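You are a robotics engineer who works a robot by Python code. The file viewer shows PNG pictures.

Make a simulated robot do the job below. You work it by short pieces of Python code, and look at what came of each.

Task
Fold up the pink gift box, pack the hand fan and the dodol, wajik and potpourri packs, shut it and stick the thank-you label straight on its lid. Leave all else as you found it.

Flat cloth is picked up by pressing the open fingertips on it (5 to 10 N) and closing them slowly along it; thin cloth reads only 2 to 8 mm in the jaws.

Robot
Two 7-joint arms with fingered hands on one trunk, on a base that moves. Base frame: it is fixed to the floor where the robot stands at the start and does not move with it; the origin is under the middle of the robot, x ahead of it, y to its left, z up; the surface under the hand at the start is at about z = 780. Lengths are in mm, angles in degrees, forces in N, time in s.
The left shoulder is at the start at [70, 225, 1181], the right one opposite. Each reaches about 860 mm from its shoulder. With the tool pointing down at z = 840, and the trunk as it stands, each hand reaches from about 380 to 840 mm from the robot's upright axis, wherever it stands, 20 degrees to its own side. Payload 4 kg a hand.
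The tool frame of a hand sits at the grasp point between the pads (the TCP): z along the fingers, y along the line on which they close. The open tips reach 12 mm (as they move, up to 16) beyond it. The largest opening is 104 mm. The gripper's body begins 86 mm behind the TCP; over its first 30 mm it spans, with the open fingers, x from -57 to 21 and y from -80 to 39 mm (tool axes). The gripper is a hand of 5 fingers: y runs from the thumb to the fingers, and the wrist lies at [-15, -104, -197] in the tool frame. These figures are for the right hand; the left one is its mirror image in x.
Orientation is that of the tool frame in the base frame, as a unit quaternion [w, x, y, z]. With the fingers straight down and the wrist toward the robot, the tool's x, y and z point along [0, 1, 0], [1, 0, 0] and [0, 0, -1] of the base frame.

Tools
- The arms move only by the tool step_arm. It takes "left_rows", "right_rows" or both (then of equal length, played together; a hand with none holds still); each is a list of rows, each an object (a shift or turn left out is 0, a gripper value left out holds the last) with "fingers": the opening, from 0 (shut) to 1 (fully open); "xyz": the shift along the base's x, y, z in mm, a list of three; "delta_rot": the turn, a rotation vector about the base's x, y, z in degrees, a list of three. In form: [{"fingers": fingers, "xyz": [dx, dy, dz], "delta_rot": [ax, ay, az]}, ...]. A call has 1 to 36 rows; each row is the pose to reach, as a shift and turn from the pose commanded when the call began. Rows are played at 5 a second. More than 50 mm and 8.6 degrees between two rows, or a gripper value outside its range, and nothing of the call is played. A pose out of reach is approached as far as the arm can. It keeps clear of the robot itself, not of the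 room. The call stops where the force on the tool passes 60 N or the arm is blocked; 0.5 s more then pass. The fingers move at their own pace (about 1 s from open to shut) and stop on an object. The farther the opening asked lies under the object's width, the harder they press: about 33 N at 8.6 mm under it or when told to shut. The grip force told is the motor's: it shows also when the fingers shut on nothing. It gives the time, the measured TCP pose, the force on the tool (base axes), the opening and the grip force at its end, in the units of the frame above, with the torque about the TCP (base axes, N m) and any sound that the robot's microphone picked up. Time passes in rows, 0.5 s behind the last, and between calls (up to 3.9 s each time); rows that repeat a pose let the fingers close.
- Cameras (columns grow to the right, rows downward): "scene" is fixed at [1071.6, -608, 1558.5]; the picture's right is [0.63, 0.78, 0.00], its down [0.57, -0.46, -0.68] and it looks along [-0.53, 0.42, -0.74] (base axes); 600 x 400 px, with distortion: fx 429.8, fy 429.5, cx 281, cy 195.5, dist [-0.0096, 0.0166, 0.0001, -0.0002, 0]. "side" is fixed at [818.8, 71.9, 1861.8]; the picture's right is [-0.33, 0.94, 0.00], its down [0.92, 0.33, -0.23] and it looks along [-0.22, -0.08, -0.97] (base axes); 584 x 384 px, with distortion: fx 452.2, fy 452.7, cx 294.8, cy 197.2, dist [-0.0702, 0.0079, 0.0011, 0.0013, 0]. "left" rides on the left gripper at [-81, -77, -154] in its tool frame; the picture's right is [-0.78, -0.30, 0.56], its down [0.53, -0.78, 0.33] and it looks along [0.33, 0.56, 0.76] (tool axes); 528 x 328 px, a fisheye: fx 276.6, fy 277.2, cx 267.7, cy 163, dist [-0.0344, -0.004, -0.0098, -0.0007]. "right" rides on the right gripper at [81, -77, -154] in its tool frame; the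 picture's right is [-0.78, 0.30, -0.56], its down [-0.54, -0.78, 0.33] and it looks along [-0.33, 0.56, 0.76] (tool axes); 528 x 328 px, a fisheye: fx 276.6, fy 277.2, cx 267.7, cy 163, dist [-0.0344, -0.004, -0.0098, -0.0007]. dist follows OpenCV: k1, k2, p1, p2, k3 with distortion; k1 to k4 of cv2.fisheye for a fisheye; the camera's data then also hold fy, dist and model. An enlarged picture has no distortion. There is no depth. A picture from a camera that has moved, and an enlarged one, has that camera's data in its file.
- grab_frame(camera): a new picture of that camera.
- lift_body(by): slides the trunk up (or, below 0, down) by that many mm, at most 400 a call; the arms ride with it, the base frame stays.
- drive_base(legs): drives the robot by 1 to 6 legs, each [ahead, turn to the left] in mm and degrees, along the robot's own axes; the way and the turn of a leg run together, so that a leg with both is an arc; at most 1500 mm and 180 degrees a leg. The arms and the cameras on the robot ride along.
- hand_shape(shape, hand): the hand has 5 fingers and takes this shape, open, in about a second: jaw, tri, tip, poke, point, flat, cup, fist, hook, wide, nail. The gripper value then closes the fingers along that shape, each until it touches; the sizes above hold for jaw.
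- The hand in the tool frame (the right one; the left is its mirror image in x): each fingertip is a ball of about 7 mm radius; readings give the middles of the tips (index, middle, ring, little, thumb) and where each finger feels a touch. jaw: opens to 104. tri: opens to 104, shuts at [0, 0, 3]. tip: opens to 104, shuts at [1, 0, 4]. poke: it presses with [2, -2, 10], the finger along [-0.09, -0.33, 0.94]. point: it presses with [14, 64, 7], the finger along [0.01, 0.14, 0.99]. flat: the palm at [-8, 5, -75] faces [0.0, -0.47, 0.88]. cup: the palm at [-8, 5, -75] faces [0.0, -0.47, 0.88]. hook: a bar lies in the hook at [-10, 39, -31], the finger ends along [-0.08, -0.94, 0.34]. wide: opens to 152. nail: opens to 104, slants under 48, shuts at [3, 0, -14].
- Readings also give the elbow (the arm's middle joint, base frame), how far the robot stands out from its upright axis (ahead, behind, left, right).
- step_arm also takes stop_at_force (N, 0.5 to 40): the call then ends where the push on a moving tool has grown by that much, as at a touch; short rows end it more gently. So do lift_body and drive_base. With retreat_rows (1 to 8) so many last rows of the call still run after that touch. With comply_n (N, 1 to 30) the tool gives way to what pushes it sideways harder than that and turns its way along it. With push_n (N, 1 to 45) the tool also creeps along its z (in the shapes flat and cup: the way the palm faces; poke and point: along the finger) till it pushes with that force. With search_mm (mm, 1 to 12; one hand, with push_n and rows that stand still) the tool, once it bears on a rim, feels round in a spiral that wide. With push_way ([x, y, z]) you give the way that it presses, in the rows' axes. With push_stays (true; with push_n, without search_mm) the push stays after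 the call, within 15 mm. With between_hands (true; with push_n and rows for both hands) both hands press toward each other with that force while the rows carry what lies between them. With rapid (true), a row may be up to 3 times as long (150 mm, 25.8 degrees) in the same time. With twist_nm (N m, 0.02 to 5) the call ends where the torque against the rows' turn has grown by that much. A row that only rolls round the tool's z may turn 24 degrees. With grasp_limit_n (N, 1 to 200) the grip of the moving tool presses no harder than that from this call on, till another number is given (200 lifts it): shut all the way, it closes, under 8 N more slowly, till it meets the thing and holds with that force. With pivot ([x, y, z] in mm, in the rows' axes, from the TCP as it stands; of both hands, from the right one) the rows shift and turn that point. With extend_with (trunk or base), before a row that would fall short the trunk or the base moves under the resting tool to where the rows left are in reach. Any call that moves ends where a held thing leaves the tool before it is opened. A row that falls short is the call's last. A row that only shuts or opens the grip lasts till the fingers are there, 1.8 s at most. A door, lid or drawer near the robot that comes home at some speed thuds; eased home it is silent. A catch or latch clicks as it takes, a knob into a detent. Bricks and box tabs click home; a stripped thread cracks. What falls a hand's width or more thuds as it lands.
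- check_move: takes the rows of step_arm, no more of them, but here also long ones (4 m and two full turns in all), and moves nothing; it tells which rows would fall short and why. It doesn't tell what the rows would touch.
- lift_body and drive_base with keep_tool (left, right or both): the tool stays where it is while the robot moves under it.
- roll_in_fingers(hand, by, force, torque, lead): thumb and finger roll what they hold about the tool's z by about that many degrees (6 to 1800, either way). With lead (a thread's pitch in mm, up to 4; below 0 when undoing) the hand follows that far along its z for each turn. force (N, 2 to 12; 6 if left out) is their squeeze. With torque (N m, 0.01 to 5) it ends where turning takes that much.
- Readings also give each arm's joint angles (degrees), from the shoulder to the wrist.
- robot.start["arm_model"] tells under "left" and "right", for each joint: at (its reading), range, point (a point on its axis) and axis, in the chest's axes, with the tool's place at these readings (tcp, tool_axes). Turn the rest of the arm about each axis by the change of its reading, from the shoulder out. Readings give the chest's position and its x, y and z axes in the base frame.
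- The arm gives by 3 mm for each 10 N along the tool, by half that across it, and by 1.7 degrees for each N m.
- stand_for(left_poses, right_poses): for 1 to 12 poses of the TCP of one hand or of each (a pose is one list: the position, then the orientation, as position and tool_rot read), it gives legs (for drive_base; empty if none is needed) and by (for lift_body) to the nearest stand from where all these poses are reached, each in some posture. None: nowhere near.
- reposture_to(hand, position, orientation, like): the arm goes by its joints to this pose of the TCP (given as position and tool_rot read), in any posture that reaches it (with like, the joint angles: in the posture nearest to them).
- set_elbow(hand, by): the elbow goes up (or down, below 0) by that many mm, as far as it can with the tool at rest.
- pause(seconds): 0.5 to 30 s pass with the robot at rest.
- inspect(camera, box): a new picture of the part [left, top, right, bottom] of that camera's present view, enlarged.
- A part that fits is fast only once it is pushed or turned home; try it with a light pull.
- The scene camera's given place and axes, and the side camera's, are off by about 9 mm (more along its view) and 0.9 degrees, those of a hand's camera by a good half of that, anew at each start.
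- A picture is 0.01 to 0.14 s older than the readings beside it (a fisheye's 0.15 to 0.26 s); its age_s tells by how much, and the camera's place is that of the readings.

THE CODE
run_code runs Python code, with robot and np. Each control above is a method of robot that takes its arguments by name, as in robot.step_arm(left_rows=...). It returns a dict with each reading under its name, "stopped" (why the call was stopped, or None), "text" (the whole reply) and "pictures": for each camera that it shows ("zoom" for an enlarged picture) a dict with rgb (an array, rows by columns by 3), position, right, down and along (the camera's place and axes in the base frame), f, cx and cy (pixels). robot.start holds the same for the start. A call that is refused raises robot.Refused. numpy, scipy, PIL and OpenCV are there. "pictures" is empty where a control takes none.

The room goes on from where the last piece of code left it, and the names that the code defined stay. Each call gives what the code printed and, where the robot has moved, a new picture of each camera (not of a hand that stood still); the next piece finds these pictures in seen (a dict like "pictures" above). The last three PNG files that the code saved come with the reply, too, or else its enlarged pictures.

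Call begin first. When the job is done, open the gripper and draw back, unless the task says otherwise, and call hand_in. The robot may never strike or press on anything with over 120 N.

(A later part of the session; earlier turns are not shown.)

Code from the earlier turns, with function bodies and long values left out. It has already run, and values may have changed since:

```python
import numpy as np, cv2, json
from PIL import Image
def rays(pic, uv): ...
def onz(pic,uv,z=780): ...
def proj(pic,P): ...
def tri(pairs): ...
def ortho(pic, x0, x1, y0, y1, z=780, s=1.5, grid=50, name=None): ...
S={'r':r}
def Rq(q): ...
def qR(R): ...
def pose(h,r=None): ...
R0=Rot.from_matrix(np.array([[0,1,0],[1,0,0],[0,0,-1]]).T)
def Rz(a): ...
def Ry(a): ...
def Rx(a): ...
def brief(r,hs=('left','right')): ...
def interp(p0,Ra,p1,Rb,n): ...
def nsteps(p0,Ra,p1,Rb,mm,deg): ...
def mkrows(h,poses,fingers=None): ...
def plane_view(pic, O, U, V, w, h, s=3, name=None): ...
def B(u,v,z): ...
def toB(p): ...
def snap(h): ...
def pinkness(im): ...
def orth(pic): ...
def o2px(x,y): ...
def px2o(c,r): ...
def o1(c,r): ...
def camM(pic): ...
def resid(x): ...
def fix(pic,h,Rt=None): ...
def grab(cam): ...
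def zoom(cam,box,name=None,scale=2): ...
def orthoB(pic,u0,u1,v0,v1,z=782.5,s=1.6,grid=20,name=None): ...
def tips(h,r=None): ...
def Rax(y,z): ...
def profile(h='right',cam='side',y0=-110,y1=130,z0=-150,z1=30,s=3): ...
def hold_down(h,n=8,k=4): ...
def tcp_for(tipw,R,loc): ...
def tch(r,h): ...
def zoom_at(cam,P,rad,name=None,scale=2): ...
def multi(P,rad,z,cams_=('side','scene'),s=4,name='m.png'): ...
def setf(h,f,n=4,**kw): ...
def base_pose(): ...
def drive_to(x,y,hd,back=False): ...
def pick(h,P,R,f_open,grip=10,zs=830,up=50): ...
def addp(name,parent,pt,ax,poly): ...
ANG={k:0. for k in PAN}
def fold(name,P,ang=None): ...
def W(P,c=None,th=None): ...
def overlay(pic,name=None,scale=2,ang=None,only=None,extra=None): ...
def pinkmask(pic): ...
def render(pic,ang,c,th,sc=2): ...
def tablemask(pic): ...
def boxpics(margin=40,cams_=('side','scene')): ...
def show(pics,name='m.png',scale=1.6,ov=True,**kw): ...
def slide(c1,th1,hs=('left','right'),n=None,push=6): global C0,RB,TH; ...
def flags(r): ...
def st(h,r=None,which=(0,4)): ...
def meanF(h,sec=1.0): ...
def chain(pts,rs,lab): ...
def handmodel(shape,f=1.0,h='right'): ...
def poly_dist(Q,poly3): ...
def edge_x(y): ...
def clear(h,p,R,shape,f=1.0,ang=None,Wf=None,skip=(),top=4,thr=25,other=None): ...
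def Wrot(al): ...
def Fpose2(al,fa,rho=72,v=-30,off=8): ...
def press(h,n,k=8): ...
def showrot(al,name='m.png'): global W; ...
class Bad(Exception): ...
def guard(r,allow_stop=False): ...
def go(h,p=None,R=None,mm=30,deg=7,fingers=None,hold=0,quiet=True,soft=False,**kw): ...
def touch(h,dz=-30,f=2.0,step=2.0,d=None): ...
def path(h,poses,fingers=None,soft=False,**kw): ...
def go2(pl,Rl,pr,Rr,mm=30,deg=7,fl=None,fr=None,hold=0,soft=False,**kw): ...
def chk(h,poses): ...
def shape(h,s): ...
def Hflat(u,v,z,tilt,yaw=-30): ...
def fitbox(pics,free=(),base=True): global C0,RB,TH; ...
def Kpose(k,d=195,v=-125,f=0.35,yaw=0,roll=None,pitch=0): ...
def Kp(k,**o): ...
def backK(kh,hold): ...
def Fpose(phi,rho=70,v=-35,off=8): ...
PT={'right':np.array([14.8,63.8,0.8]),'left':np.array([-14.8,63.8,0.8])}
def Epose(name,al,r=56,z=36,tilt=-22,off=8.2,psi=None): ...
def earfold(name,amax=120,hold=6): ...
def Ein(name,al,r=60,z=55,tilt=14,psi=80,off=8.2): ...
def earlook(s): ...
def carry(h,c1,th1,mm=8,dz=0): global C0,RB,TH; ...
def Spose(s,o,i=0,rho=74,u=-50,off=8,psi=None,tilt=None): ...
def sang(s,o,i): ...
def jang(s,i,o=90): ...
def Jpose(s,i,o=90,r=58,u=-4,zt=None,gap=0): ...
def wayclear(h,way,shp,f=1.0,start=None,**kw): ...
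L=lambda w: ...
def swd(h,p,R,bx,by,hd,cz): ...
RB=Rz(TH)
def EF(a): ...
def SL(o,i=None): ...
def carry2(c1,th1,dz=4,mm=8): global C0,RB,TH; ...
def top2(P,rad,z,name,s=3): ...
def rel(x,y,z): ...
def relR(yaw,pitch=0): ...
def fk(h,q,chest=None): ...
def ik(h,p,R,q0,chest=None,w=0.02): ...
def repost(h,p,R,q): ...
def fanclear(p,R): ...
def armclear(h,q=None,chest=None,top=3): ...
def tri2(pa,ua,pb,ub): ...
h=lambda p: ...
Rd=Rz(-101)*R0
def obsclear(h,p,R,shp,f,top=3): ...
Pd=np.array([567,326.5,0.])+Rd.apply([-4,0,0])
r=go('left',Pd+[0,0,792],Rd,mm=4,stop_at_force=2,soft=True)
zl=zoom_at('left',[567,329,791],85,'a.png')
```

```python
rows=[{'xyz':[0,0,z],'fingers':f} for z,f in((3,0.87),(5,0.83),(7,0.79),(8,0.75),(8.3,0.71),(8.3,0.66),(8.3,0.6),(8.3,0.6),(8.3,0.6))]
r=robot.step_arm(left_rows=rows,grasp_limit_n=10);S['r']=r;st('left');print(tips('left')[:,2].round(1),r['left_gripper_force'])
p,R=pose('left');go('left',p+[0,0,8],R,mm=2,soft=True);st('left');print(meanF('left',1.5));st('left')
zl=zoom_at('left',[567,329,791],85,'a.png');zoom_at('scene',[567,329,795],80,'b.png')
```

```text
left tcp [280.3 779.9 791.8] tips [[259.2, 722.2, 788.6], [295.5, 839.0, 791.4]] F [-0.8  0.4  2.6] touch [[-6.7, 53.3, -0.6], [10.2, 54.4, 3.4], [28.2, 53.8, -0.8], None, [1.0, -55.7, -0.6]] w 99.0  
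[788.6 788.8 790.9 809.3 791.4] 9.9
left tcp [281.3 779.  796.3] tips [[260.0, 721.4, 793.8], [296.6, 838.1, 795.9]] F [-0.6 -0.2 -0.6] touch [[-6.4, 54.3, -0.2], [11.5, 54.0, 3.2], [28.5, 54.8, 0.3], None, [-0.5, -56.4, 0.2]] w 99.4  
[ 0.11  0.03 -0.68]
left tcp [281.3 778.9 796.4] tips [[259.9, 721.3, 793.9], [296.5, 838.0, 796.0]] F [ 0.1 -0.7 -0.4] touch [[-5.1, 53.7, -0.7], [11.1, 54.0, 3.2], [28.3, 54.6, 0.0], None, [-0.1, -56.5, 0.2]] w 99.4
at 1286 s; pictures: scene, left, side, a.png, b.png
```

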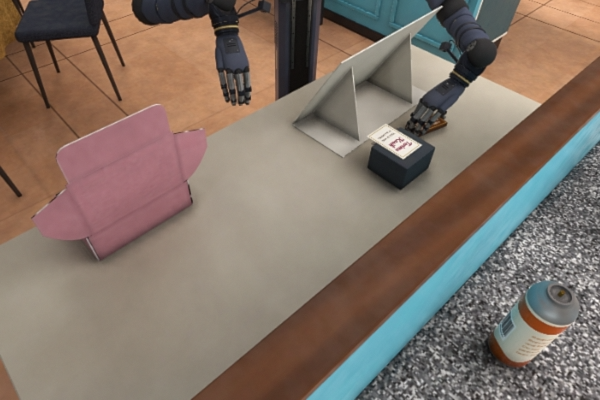

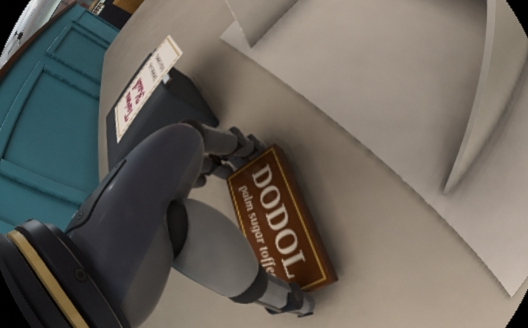

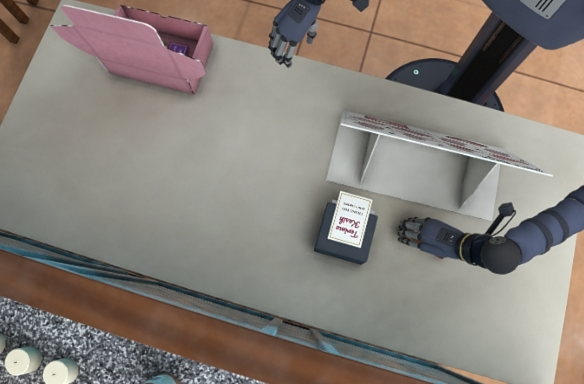

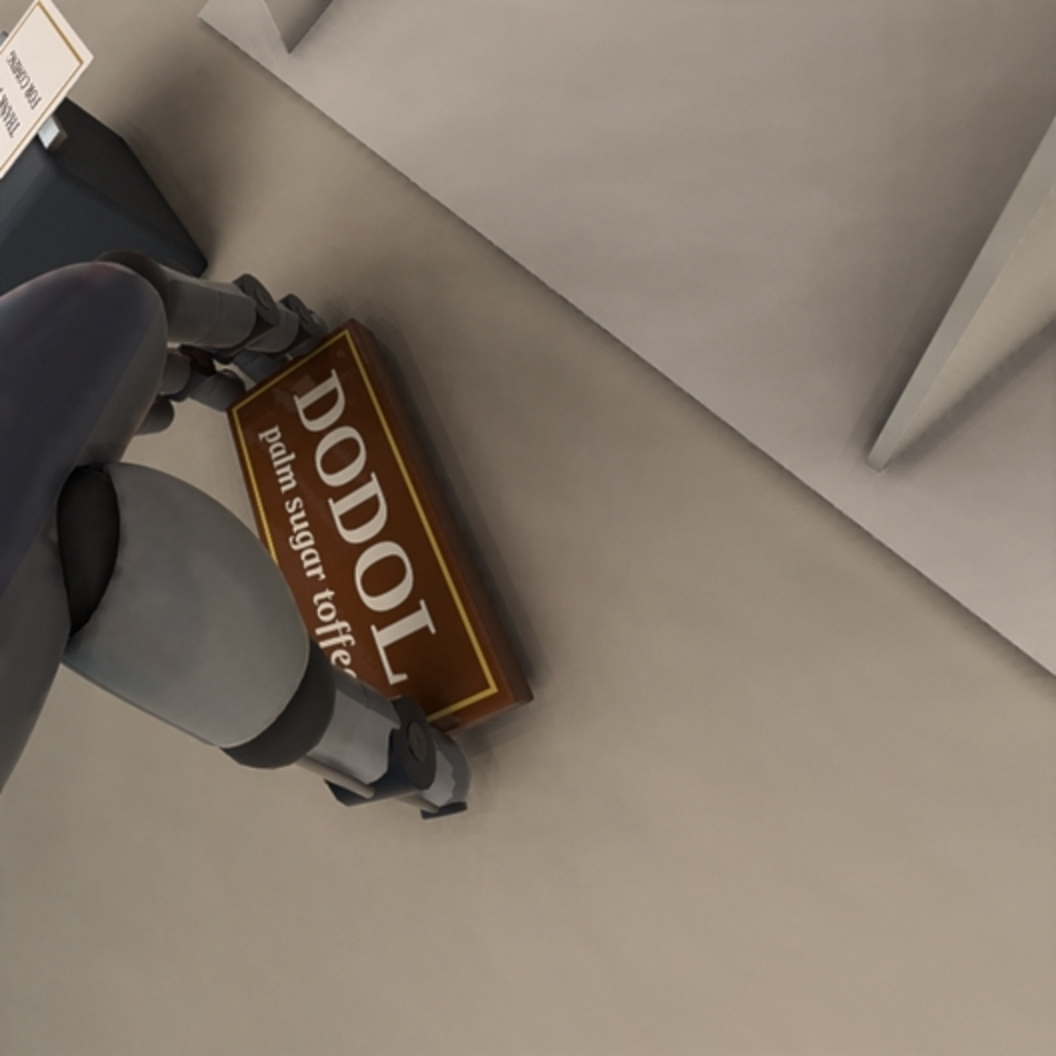

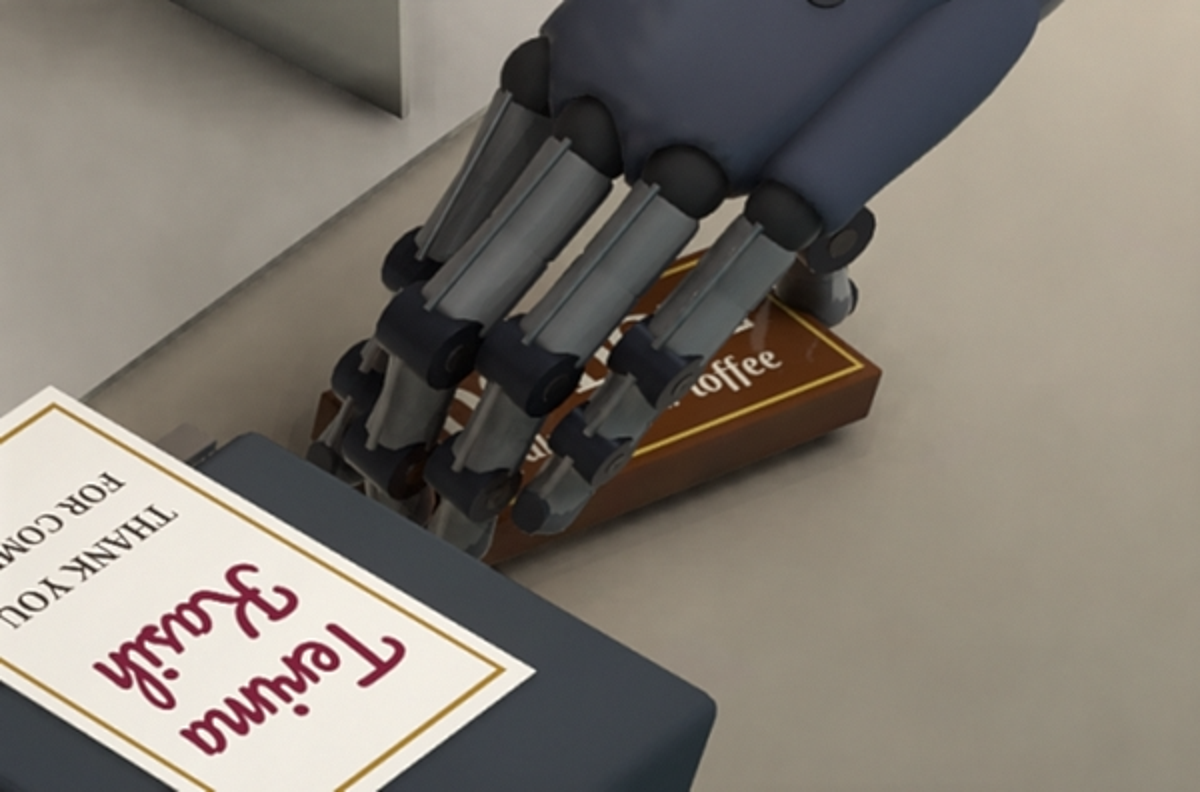

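```python
for w in([575,400,800],[570,500,800],[545,595,800]):
    go('left',w,Rd,mm=12);print(armclear('left')[0],obsclear('left',*pose('left'),'jaw',1.0)[0])
st('left')
touch('left',-14,1.5,1.0);st('left')
rows=[{'xyz':[0,0,0.5],'fingers':f} for f in(0.72,0.78,0.84,0.87,0.87)]
r=robot.step_arm(left_rows=rows);S['r']=r
p,R=pose('left');go('left',p+[0,0,70],R,mm=12)
zl=zoom_at('left',[548,595,791],85);zs=zoom_at('side',[548,595,791],85)
Image.fromarray(np.hstack([ortho(z,470,630,515,675,z=792,s=4,grid=20) for z in(zl,zs)])).save('m.png');print(p)
```

```text
(89, 'card', 'fore') (70, 'plate', 'ixT')
(149, 'card', 'fore') (73, 'plate', 'ixT')
(212, 'card', 'fore') (79, 'plate', 'ixT')
left tcp [ 276.7 1048.8  800.5] tips [[255.5, 990.5, 798.5], [291.4, 1108.0, 800.0]] F [ 0.2  0.2 -1.2] touch [[-5.9, 54.6, 0.4], [10.0, 55.7, 3.6], [27.2, 54.4, -2.0], None, [0.4, -55.6, 0.1]] w 98.9  
left tcp [ 278.9 1050.6  794.3] tips [[257.7, 992.2, 792.2], [292.9, 1110.2, 793.5]] F [ 0.1 -0.2 -1.6] touch [[-6.0, 55.4, -1.1], [10.8, 54.7, 3.9], [27.5, 53.2, -1.7], None, [-0.7, -54.8, 0.9]] w 99.5 stopped in row 11 (left hand): the force on the tool changed 
[545.6 598.4 794.2]
at 1300 s; pictures: scene, left, side, m.png
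```

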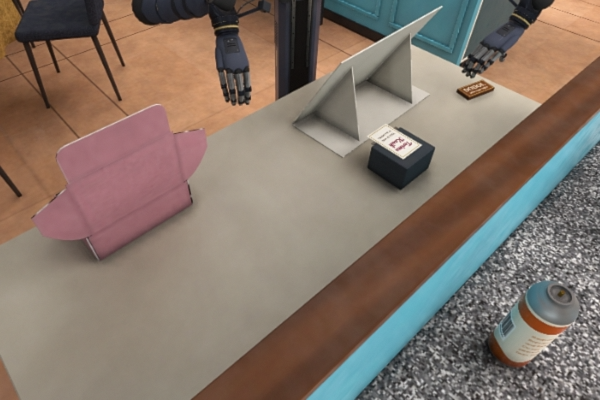

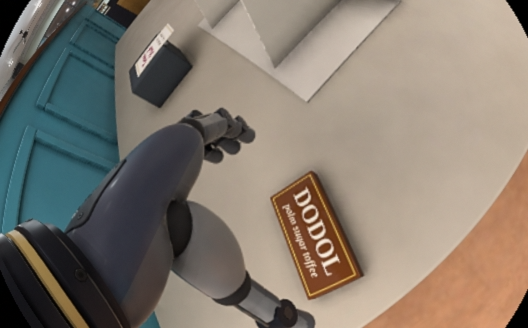

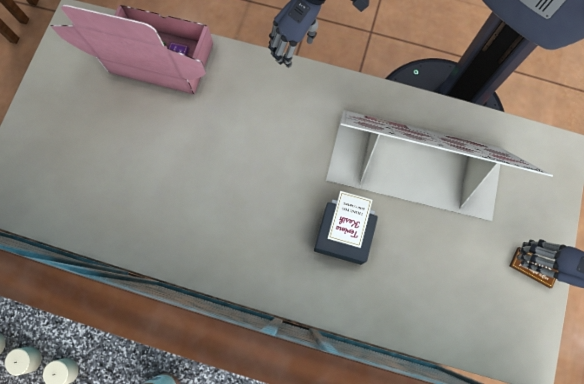

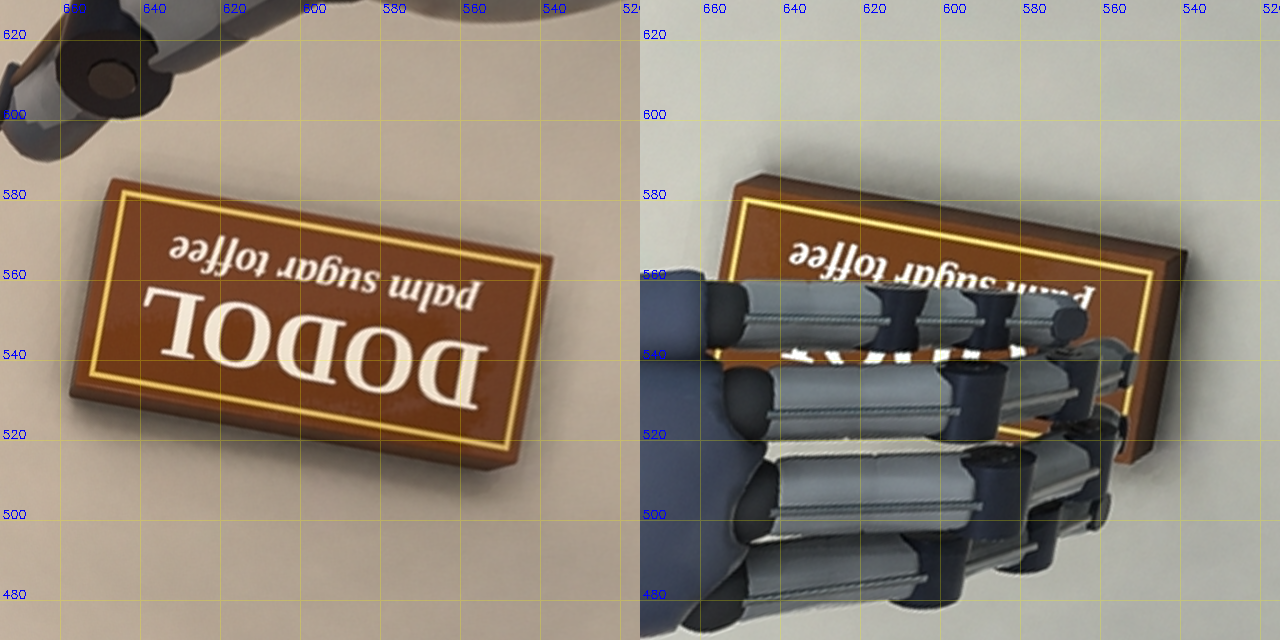

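```python
Rd2=Rz(-10.4)*R0;Pd2=np.array([549,598,0.])+Rd2.apply([-4,0,0])
shape('left','jaw')
way=[(Pd2+[0,10,880],Rz(-55)*R0),(Pd2+[0,0,870],Rd2),(Pd2+[0,0,792],Rd2)]
prev=pose('left')
for w in way: print(min(obsclear('left',p,R,'jaw',0.8)[0] for p,R in interp(*prev,*w,6)));prev=w
print(chk('left',way))
for w in way[:2]: go('left',*w,fingers=0.72);print(armclear('left')[0])
ok=pick('left',Pd2,Rd2,0.72,grip=14,zs=825,up=50)
print(tips('left')[:,2]-pose('left')[0][2],meanF('left',1))
z1=zoom_at('left',pose('left')[0],80,'a.png')
```

```text
(120, 'plate', 'ixT')
(35, 'card', 'camT')
(38, 'card', 'camT')
every row is in reach
(188, 'card', 'fore')
(105, 'card', 'fore')
left tcp [ 282.6 1046.2  791.8] tips [[324.5, 1029.7, 787.9], [238.2, 1056.9, 788.0]] F [-0.9 -0.2  1.9] touch [None, [6.7, 45.5, 11.8], None, None, None] w 76.2 stopped in row 12 (left hand): the force on the tool changed 
left tcp [ 284.3 1046.6  793.1] tips [[310.4, 1035.3, 789.6], [251.2, 1053.6, 790.5]] F [ 0.1 -0.6  0.5] touch [[-6.5, 23.2, 4.8], [10.5, 22.9, 3.8], [27.7, 21.3, 0.7], None, [-0.3, -29.2, 2.6]] w 44.6  
left tcp [ 285.7 1049.   844.2] tips [[311.7, 1037.6, 840.7], [252.9, 1057.0, 841.1]] F [-0.5 -0.4 -0.8] touch [[-5.8, 23.9, 3.7], [11.0, 23.0, 4.2], [27.8, 22.0, 0.5], None, [-0.5, -29.4, 2.7]] w 43.9  
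[-3.5 -3.4  0.4 12.2 -3.1] [ 0.01 -0.21 -1.03]
at 1315 s; pictures: scene, left, side, a.png
```

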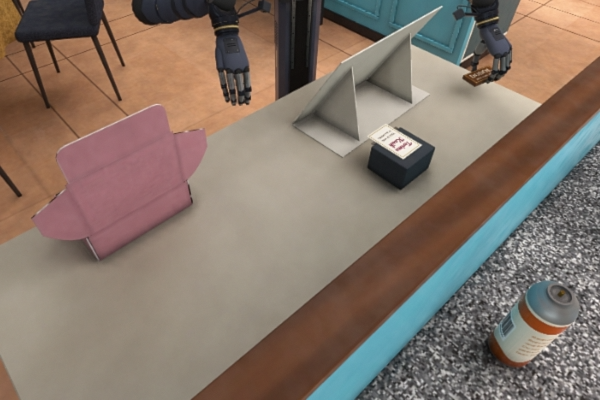

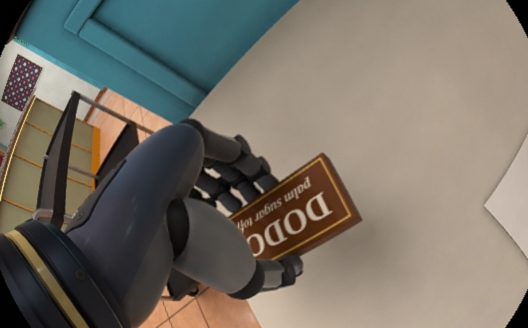

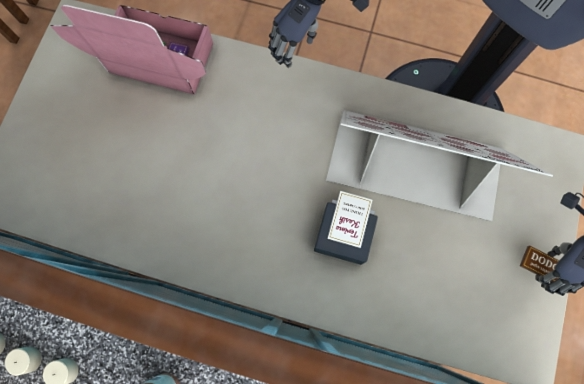

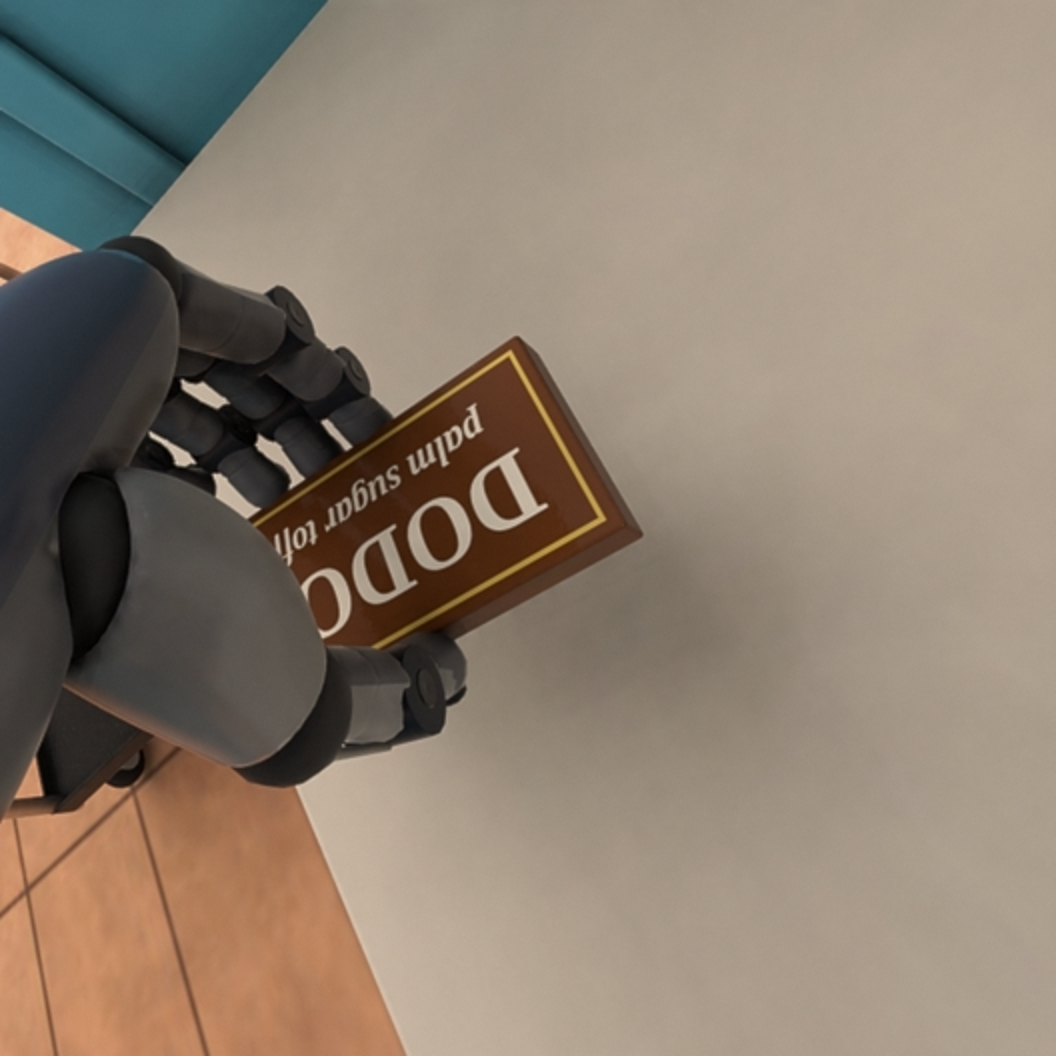

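```python
go('left',[545,635,900],Rd2,mm=15)
r=robot.lift_body(by=235);S['r']=r;print(flags(r));brief(r)
r=robot.drive_base(legs=[[-220,0]]);S['r']=r;print(r['stopped'],base_pose(),flags(r))
go('left',rel(500,270,1135),relR(0),mm=15,deg=4);st('left')
drive_to(-290,-478,3.5);print(flags(S['r']));st('left');brief(S['r'])
```

```text
[]
t 1320.3 stopped=None
 left p=[544.8, 632.7, 1135.4] q=[-0.001, 0.77, 0.638, 0.003] F=[0.0, -0.7, -1.3] M=[-0.04, -0.01, 0.04] w=43.9 gf=14.3
   j=[-29.5, 56.2, 35.1, 124.0, 48.9, -73.0, 27.1] el=[197.3, 837.6, 1256.2]
 right p=[279.3, -100.3, 1164.2] q=[-0.002, 0.837, 0.547, -0.001] F=[-0.4, -0.5, 0.1] M=[0.0, 0.0, 0.01] w=62.1 gf=0.1
   j=[20.2, 58.7, -16.5, 126.5, 46.1, -82.7, 37.4] el=[-107.3, -139.6, 1252.3]
  * left_touch: [[-6.8, 23.0, 4.1], [11.4, 23.0, 4.5], [26.9, 22.8, 0.8], -, [0.1, -29.1, 3.2]]
None (array([-224.9,  478.8]), np.float64(-25.619518332590136)) []
left tcp [  72.5  968.6 1132.7] tips [[93.0, 950.8, 1128.6], [42.2, 984.0, 1129.7]] F [-0.6 -0.1 -0.7] touch [[-6.4, 23.5, 4.3], [9.8, 22.4, 3.5], [27.5, 21.6, -0.2], None, [-0.2, -29.2, 2.7]] w 44.2  
[[  0.  -68.5]
 [957.6   0. ]
 [  0.   97.6]]
None (array([-266.4, -466.2]), np.float64(3.956618420584598)) [-266.4, -466.2, 1413.6]
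[]
left tcp [ -99.7  313.6 1132.2] tips [[-73.1, 308.3, 1128.0], [-134.5, 313.7, 1129.0]] F [-0.4  0.  -1.6] touch [[-6.0, 23.9, 4.3], [10.2, 22.9, 2.9], [26.6, 22.8, -0.8], None, [-0.1, -28.6, 2.8]] w 44.0  
t 1338.0 stopped=None
 left p=[212.0, -159.9, 1132.2] q=[0.001, 0.681, 0.732, 0.0] F=[-0.4, 0.0, -1.6] M=[0.0, 0.05, 0.01] w=44.0 gf=14.0
   j=[22.0, 48.9, -22.1, 123.4, 35.3, -85.4, 38.8] el=[-127.0, 16.9, 1211.5]
 right p=[232.2, -735.6, 1164.9] q=[-0.001, 0.669, 0.743, -0.001] F=[0.4, 0.9, -0.3] M=[-0.02, 0.02, 0.06] w=62.1 gf=0.1
   j=[20.0, 58.9, -16.3, 126.5, 46.3, -82.6, 37.3] el=[-83.7, -956.3, 1253.2]
  * left_touch: [[-6.0, 23.9, 4.3], [10.2, 22.9, 2.9], [26.6, 22.8, -0.8], -, [-0.1, -28.6, 2.8]]
at 1338 s; pictures: scene, right, left, side
```

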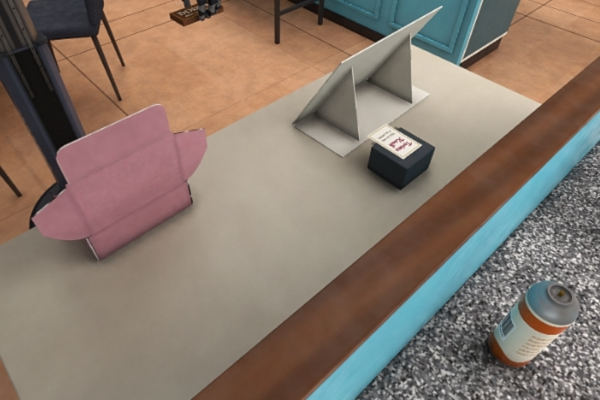

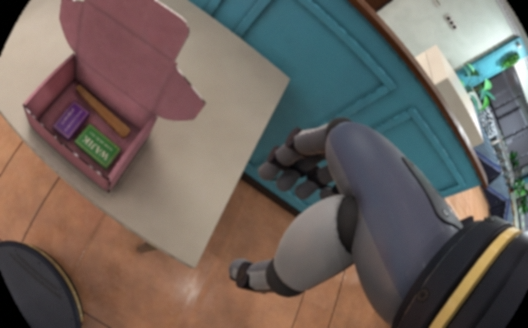

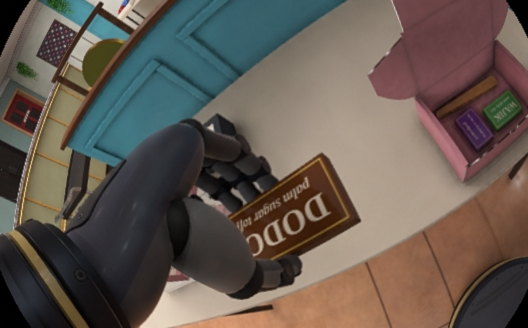

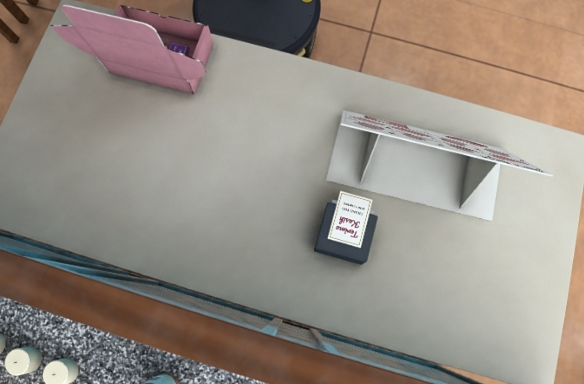

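```python
r=robot.drive_base(legs=[[100,0]]);S['r']=r
r=robot.lift_body(by=-180);S['r']=r;print(base_pose(),r['chest position'])
Rb=RB*R0
way=[(B(-15,130,940),Rb),(B(-10,-6,915),Rb),(B(-9,-6,810),Rb)]
wayclear('left',way,'jaw',0.62);print(chk('left',way))
for w in way[:2]: go('left',*w,mm=20,deg=5)
r=go('left',B(-9,-6,826),Rb,mm=10,soft=True);st('left')
show([zoom_at('left',B(0,0,800),100),zoom_at('right',B(0,0,800),110)],scale=1.3,ov=False)
```

```text
(array([-169. , -458.5]), np.float64(4.0080593648549065)) [-169.0, -458.5, 1233.0]
  [-15. 130. 940.] (33, 'dL', 'mi1')
  [-10.  -6. 915.] (30, 'lid', 'mi1')
  [ -9.  -6. 810.] (15, 'base', 'miT')
every row is in reach
left tcp [-11.   -4.2 824.7] tips [[17.3, -10.3, 820.8], [-44.5, -5.0, 821.9]] F [-0.4 -0.1 -1.4] touch [[-5.4, 24.2, 3.7], [11.1, 22.9, 3.6], [28.2, 23.0, 0.8], None, [-1.1, -28.3, 3.0]] w 43.8
at 1349 s; pictures: scene, right, left, side, m.png
```

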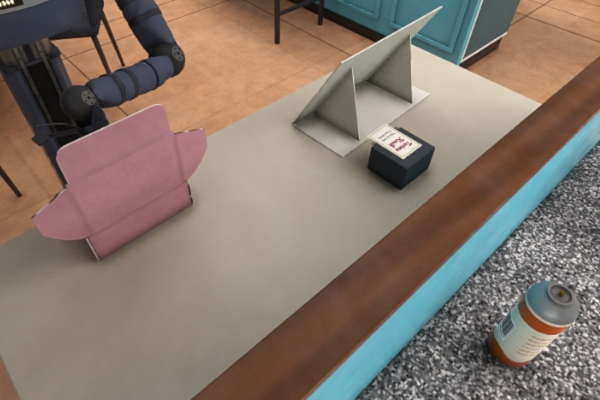

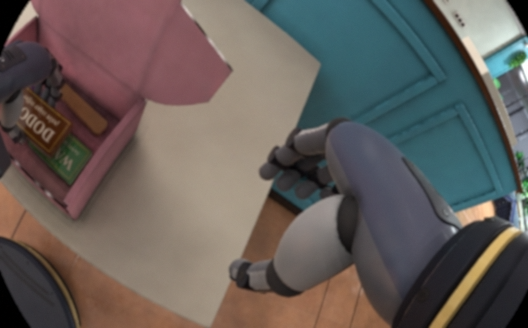

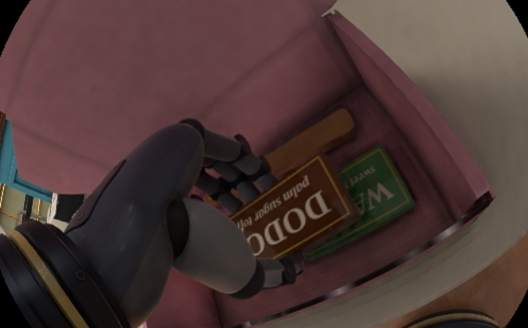

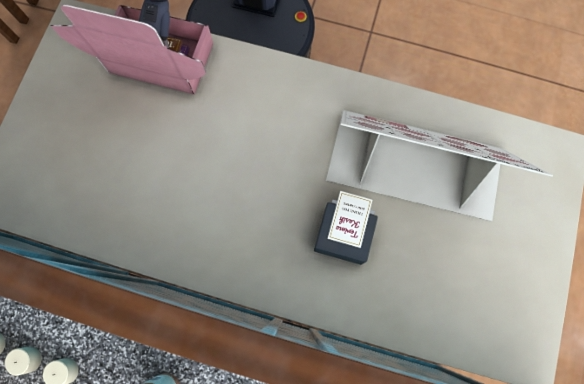

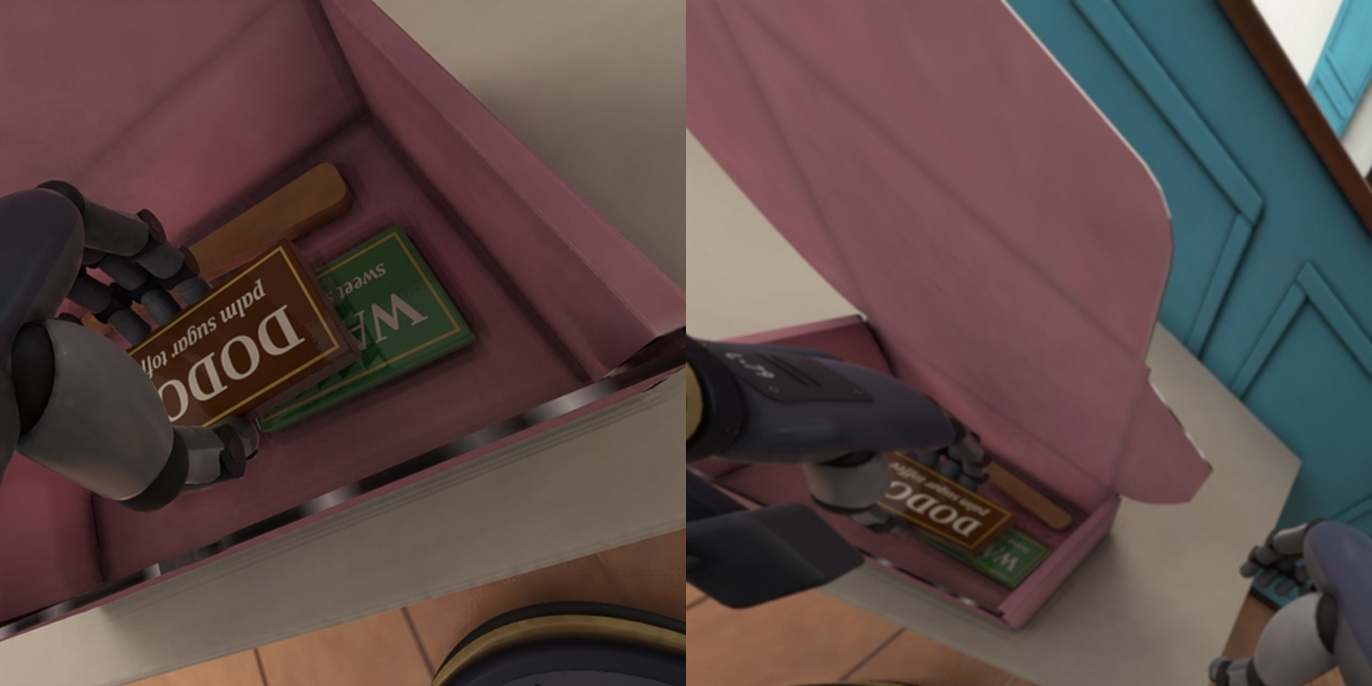

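```python
go('left',B(-11,-6,819),Rb,mm=4)
touch('left',-18,2.2,1.0);st('left')
r=robot.step_arm(left_rows=[{'xyz':[-1,0,1],'fingers':f} for f in(0.5,0.56,0.62,0.62)]);S['r']=r;st('left')
p,R=pose('left');go('left',p+[0,0,25],R,mm=6);go('left',B(-12,0,915),Rb,mm=15);go('left',B(-25,100,945),Rb,mm=20)
zl=zoom_at('left',B(0,0,790),120,'a.png');Image.fromarray(orthoB(zl,-80,80,-125,125,z=802,s=3,grid=20)).save('m.png')
pics=boxpics()+[zl];fitbox(pics,free=['K','lid','F'])
```

```text
left tcp [ -9.2  -5.6 809.3] tips [[18.2, -11.7, 804.9], [-43.4, -5.5, 806.1]] F [-0.7  0.8  0.6] touch [[-6.6, 23.2, 3.8], [10.0, 23.0, 4.1], [27.4, 23.2, -0.1], None, [-0.1, -29.1, 2.2]] w 43.1 stopped in row 15 (left hand): the force on the tool changed 
left tcp [ -9.7  -5.5 809.5] tips [[29.5, -12.2, 805.7], [-50.1, -6.0, 806.3]] F [ 0.3 -0.4  0.9] touch None w 65.3  
C0 [ 330.6  -467.92] TH 3.5 {'K': 88.4, 'lid': -1.1, 'F': 89.5}
at 1360 s; pictures: scene, left, side, a.png, m.png
```

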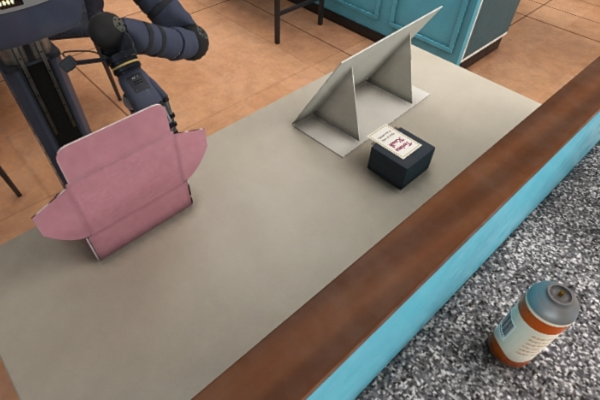

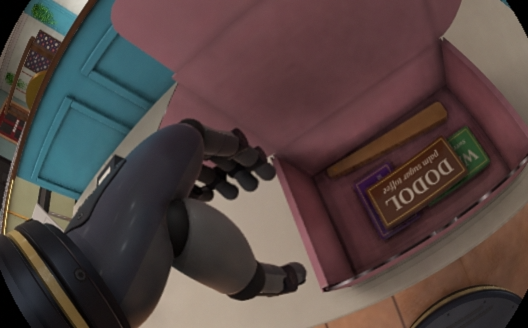

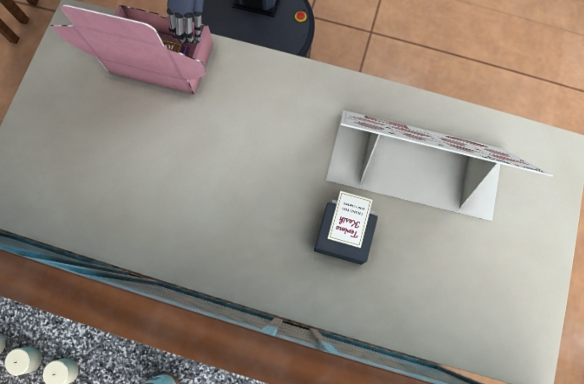

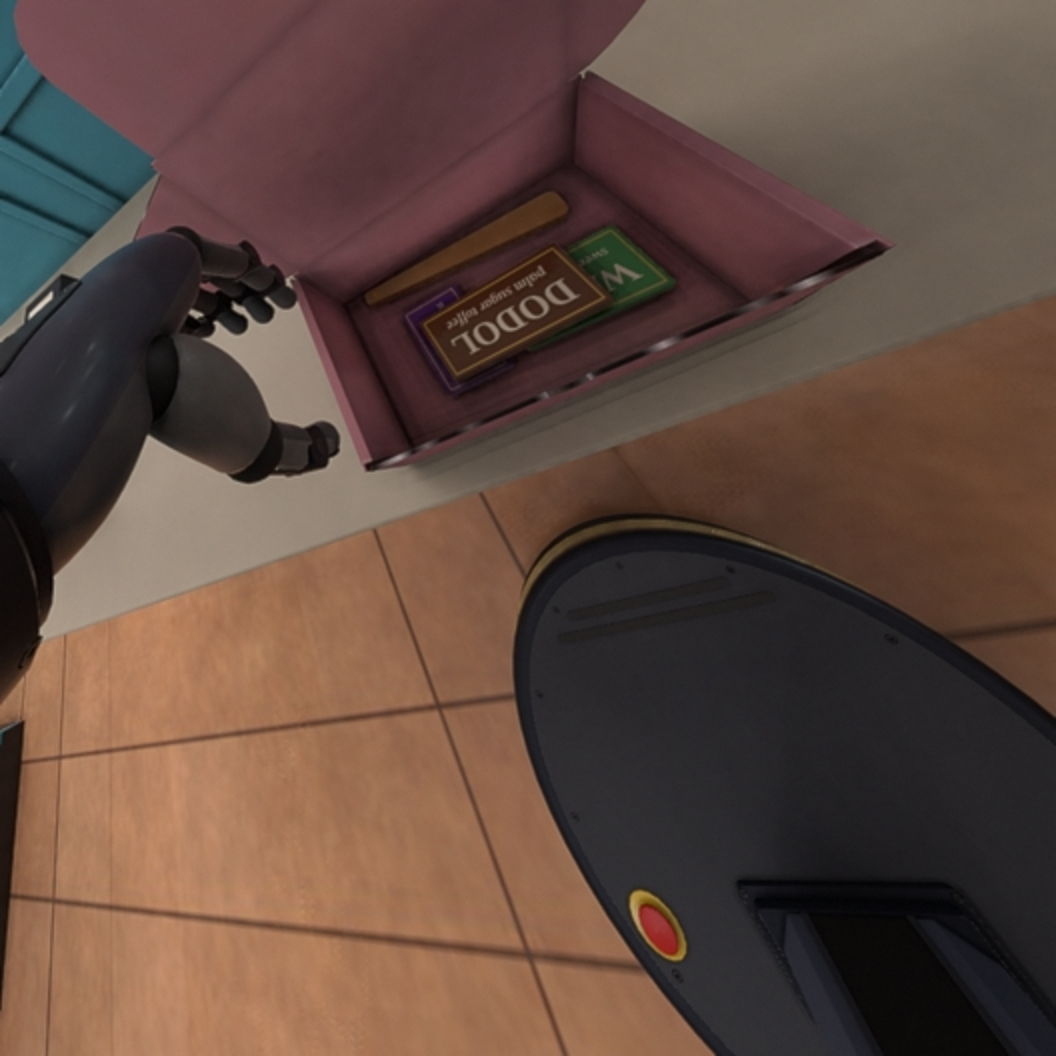

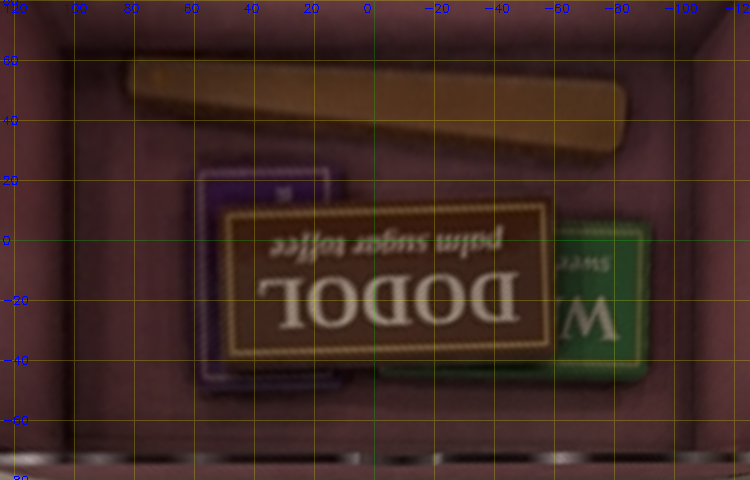

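```python
def Dpose(s,al,r=None,uf=222,tilt=-15,off=8.2,psi=None):
    n='dL' if s>0 else 'dR';h='left' if s>0 else 'right';a=dict(ANG);a[n]=al
    r=r or np.interp(al,[0,90,115],[60,57,54])
    tip=W(fold(n,[[uf,s*(110+r),-off]],a))[0]
    if psi is None: psi=np.interp(al,[0,60,130],[98,90,75])
    R=RB*Rz(-s*psi)*Ry(tilt)*R0
    return tcp_for(tip,R,PT[h]),R
Rh=RB*R0;pH=B(-77.5,-25,838)
print(clear('right',pH,Rh,'jaw',0.35))
ch=(np.array([-110,-454,1233.]),Rz(4).as_matrix())
for al in(0,20,45,70,90,113):
    a=dict(ANG);a['dL']=al;p,R=Dpose(1,al);q,e,pts=ik('left',p,R,np.array([50,35,-50,60,90,-75,-70.]),ch)
    print(al,clear('left',p,R,'point',ang=a,skip=('ixT',),top=3,other=('right',pH,Rh,'jaw',0)),q.round(0),round(e,1),armclear('left',q,ch,2),swd('left',p,R,-110,-454,4,1233))
q,e,pts=ik('right',pH,Rh,np.array([30,35,-30,110,40,-75,20.]),ch);print(q.round(0),e)
```

```text
[(16, 'F', 'ixT')]
0 [(1, 'dL', 'ix2')] [ 50.  35. -43.  67. 104. -86. -82.] 0.0 [(86, 'card', 'fore'), (173, 'dL', 'fore')] 555
20 [(2, 'dL', 'ix2')] [ 45.  40. -42.  77. 105. -82. -77.] 0.0 [(93, 'card', 'fore'), (169, 'dL', 'fore')] 527
45 [(4, 'dL', 'ix2')] [ 41.  44. -42.  87. 105. -75. -70.] 0.0 [(115, 'card', 'fore'), (159, 'dL', 'fore')] 492
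70 [(5, 'dL', 'ix2')] [ 37.  47. -42.  96. 102. -68. -63.] 0.0 [(146, 'card', 'fore'), (146, 'dL', 'fore')] 459
90 [(5, 'dL', 'ix2')] [ 35.  48. -43. 101.  98. -63. -55.] 0.0 [(136, 'dL', 'fore'), (172, 'card', 'fore')] 436
113 [(5, 'dL', 'ix2')] [ 34.  47. -43. 105.  91. -58. -46.] 0.0 [(123, 'dL', 'fore'), (172, 'tuck', 'fore')] 419
[  5.  21. -51. 130. -13. -94.  53.] 0.012541281180185267
at 1360 s; pictures: none, as the robot has not moved
```

```python
go('left',B(-20,280,965),RB*Rz(-55)*R0,mm=25)
go('right',B(-60,-150,960),Rh,mm=25,fingers=0.35);go('right',B(-77.5,-25,915),Rh,mm=25)
r=robot.drive_base(legs=[[59,0]],keep_tool='both');S['r']=r;print(base_pose(),flags(r))
go('right',pH+[0,0,40],Rh,mm=15);go('right',pH,Rh,mm=10);st('right')
setf('right',0.15,2);setf('right',0.0,5,grasp_limit_n=25);st('right')
r=robot.step_arm(right_rows=[{}]*5,push_n=8,push_way=[0,0,-1]);S['r']=r;st('right')
pe,Re=Dpose(1,0)
shape('left','point')
way=[(pe+RB.apply([-50,65,25]),Re),(pe+RB.apply([20,55,15]),Re),(pe+RB.apply([20,25,5]),Re),(pe+RB.apply([12,0,0]),Re)]
wayclear('left',way,'point');print(chk('left',way),[obsclear('left',*w,'point',1,1) for w in way])
```

```text
(array([-109.3, -453.6]), np.float64(4.1003131342383705)) []
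right tcp [-78.2 -23.8 837.2] tips [[-53.1, -17.7, 833.7], [-104.9, -23.6, 834.2]] F [-0.8  0.2  1.2] touch None w 36.2  
right tcp [-78.1 -23.6 837.1] tips [[-71.0, -18.5, 833.2], [-84.1, -22.4, 834.2]] F [ 0.5  1.  -0.2] touch [[5.2, 3.0, 5.7], [-12.5, 0.4, 2.2], [-26.3, -0.5, -0.9], [-42.4, -3.6, -12.6], [0.1, -1.0, 3.6]] w 0.0  
right tcp [-77.3 -23.6 835.7] tips [[-70.6, -18.8, 831.3], [-83.5, -24.5, 832.1]] F [-2.  -2.1  7.2] touch [[5.3, 2.0, 4.3], [-12.2, 0.9, 3.0], [-26.3, -1.5, -1.2], [-42.6, -2.7, -12.2], [-0.4, -1.7, 3.9]] w 0.0  
  [ 63.7 294.2 936.3] (58, 'dL', 'ixT')
  [133.7 284.2 926.3] (36, 'dL', 'ixT')
  [133.7 254.2 916.3] (22, 'dL', 'ixT')
  [125.7 229.2 911.3] (12, 'dL', 'ixT')
every row is in reach [[(67, 'card', 'wristT')], [(46, 'card', 'wristT')], [(68, 'card', 'wristT')], [(91, 'card', 'wristT')]]
at 1375 s; pictures: scene, right, left, side
```

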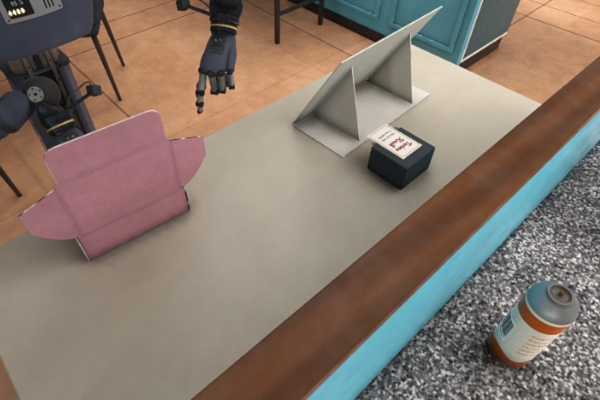

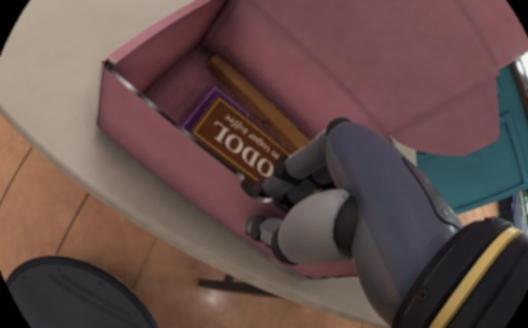

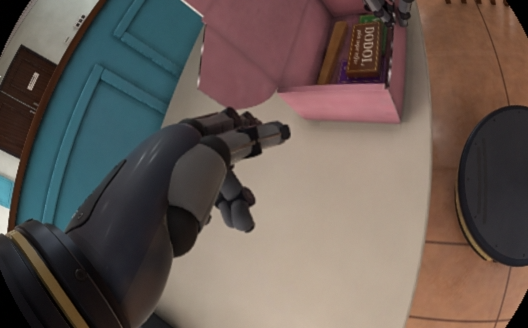

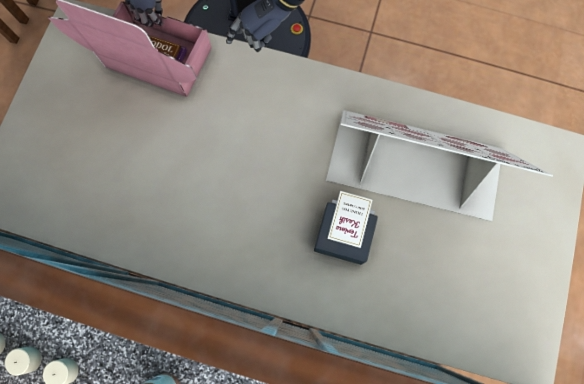

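```python
print(S['r']['left_shape'],S['r']['left_fingertips'])
r=robot.pause(seconds=1);S['r']=r;print(r['left_fingertips'])
TH=-3;RB=Rz(TH)
pics=boxpics()+[zoom_at('left',B(0,60,850),130)];fitbox(pics,free=['K','lid','F']);show(pics,scale=1.0);st('right')
```

```text
point [[-14.2, 64.6, -1.1], [10.0, -6.8, -54.8], [24.8, -9.8, -57.3], [37.5, -11.1, -61.6], [-16.8, 38.8, -24.3]]
[[-13.9, 61.2, 0.0], [9.5, -7.0, -57.5], [25.0, -10.1, -63.1], [37.3, -10.1, -65.6], [-17.4, 29.3, -27.1]]
C0 [ 331.56 -475.52] TH -2.4 {'K': 89.1, 'lid': -2.0, 'F': 89.0}
right tcp [-75.5 -24.3 835.7] tips [[-69.7, -17.0, 831.6], [-81.7, -25.8, 832.1]] F [-0.7 -2.5  7.4] touch [[6.9, 2.3, 4.7], [-11.9, 0.8, 3.6], [-26.8, -0.9, -0.7], [-43.3, -2.3, -12.2], [0.3, -1.1, 3.8]] w 0.0
at 1376 s; pictures: scene, left, side, m.png
```

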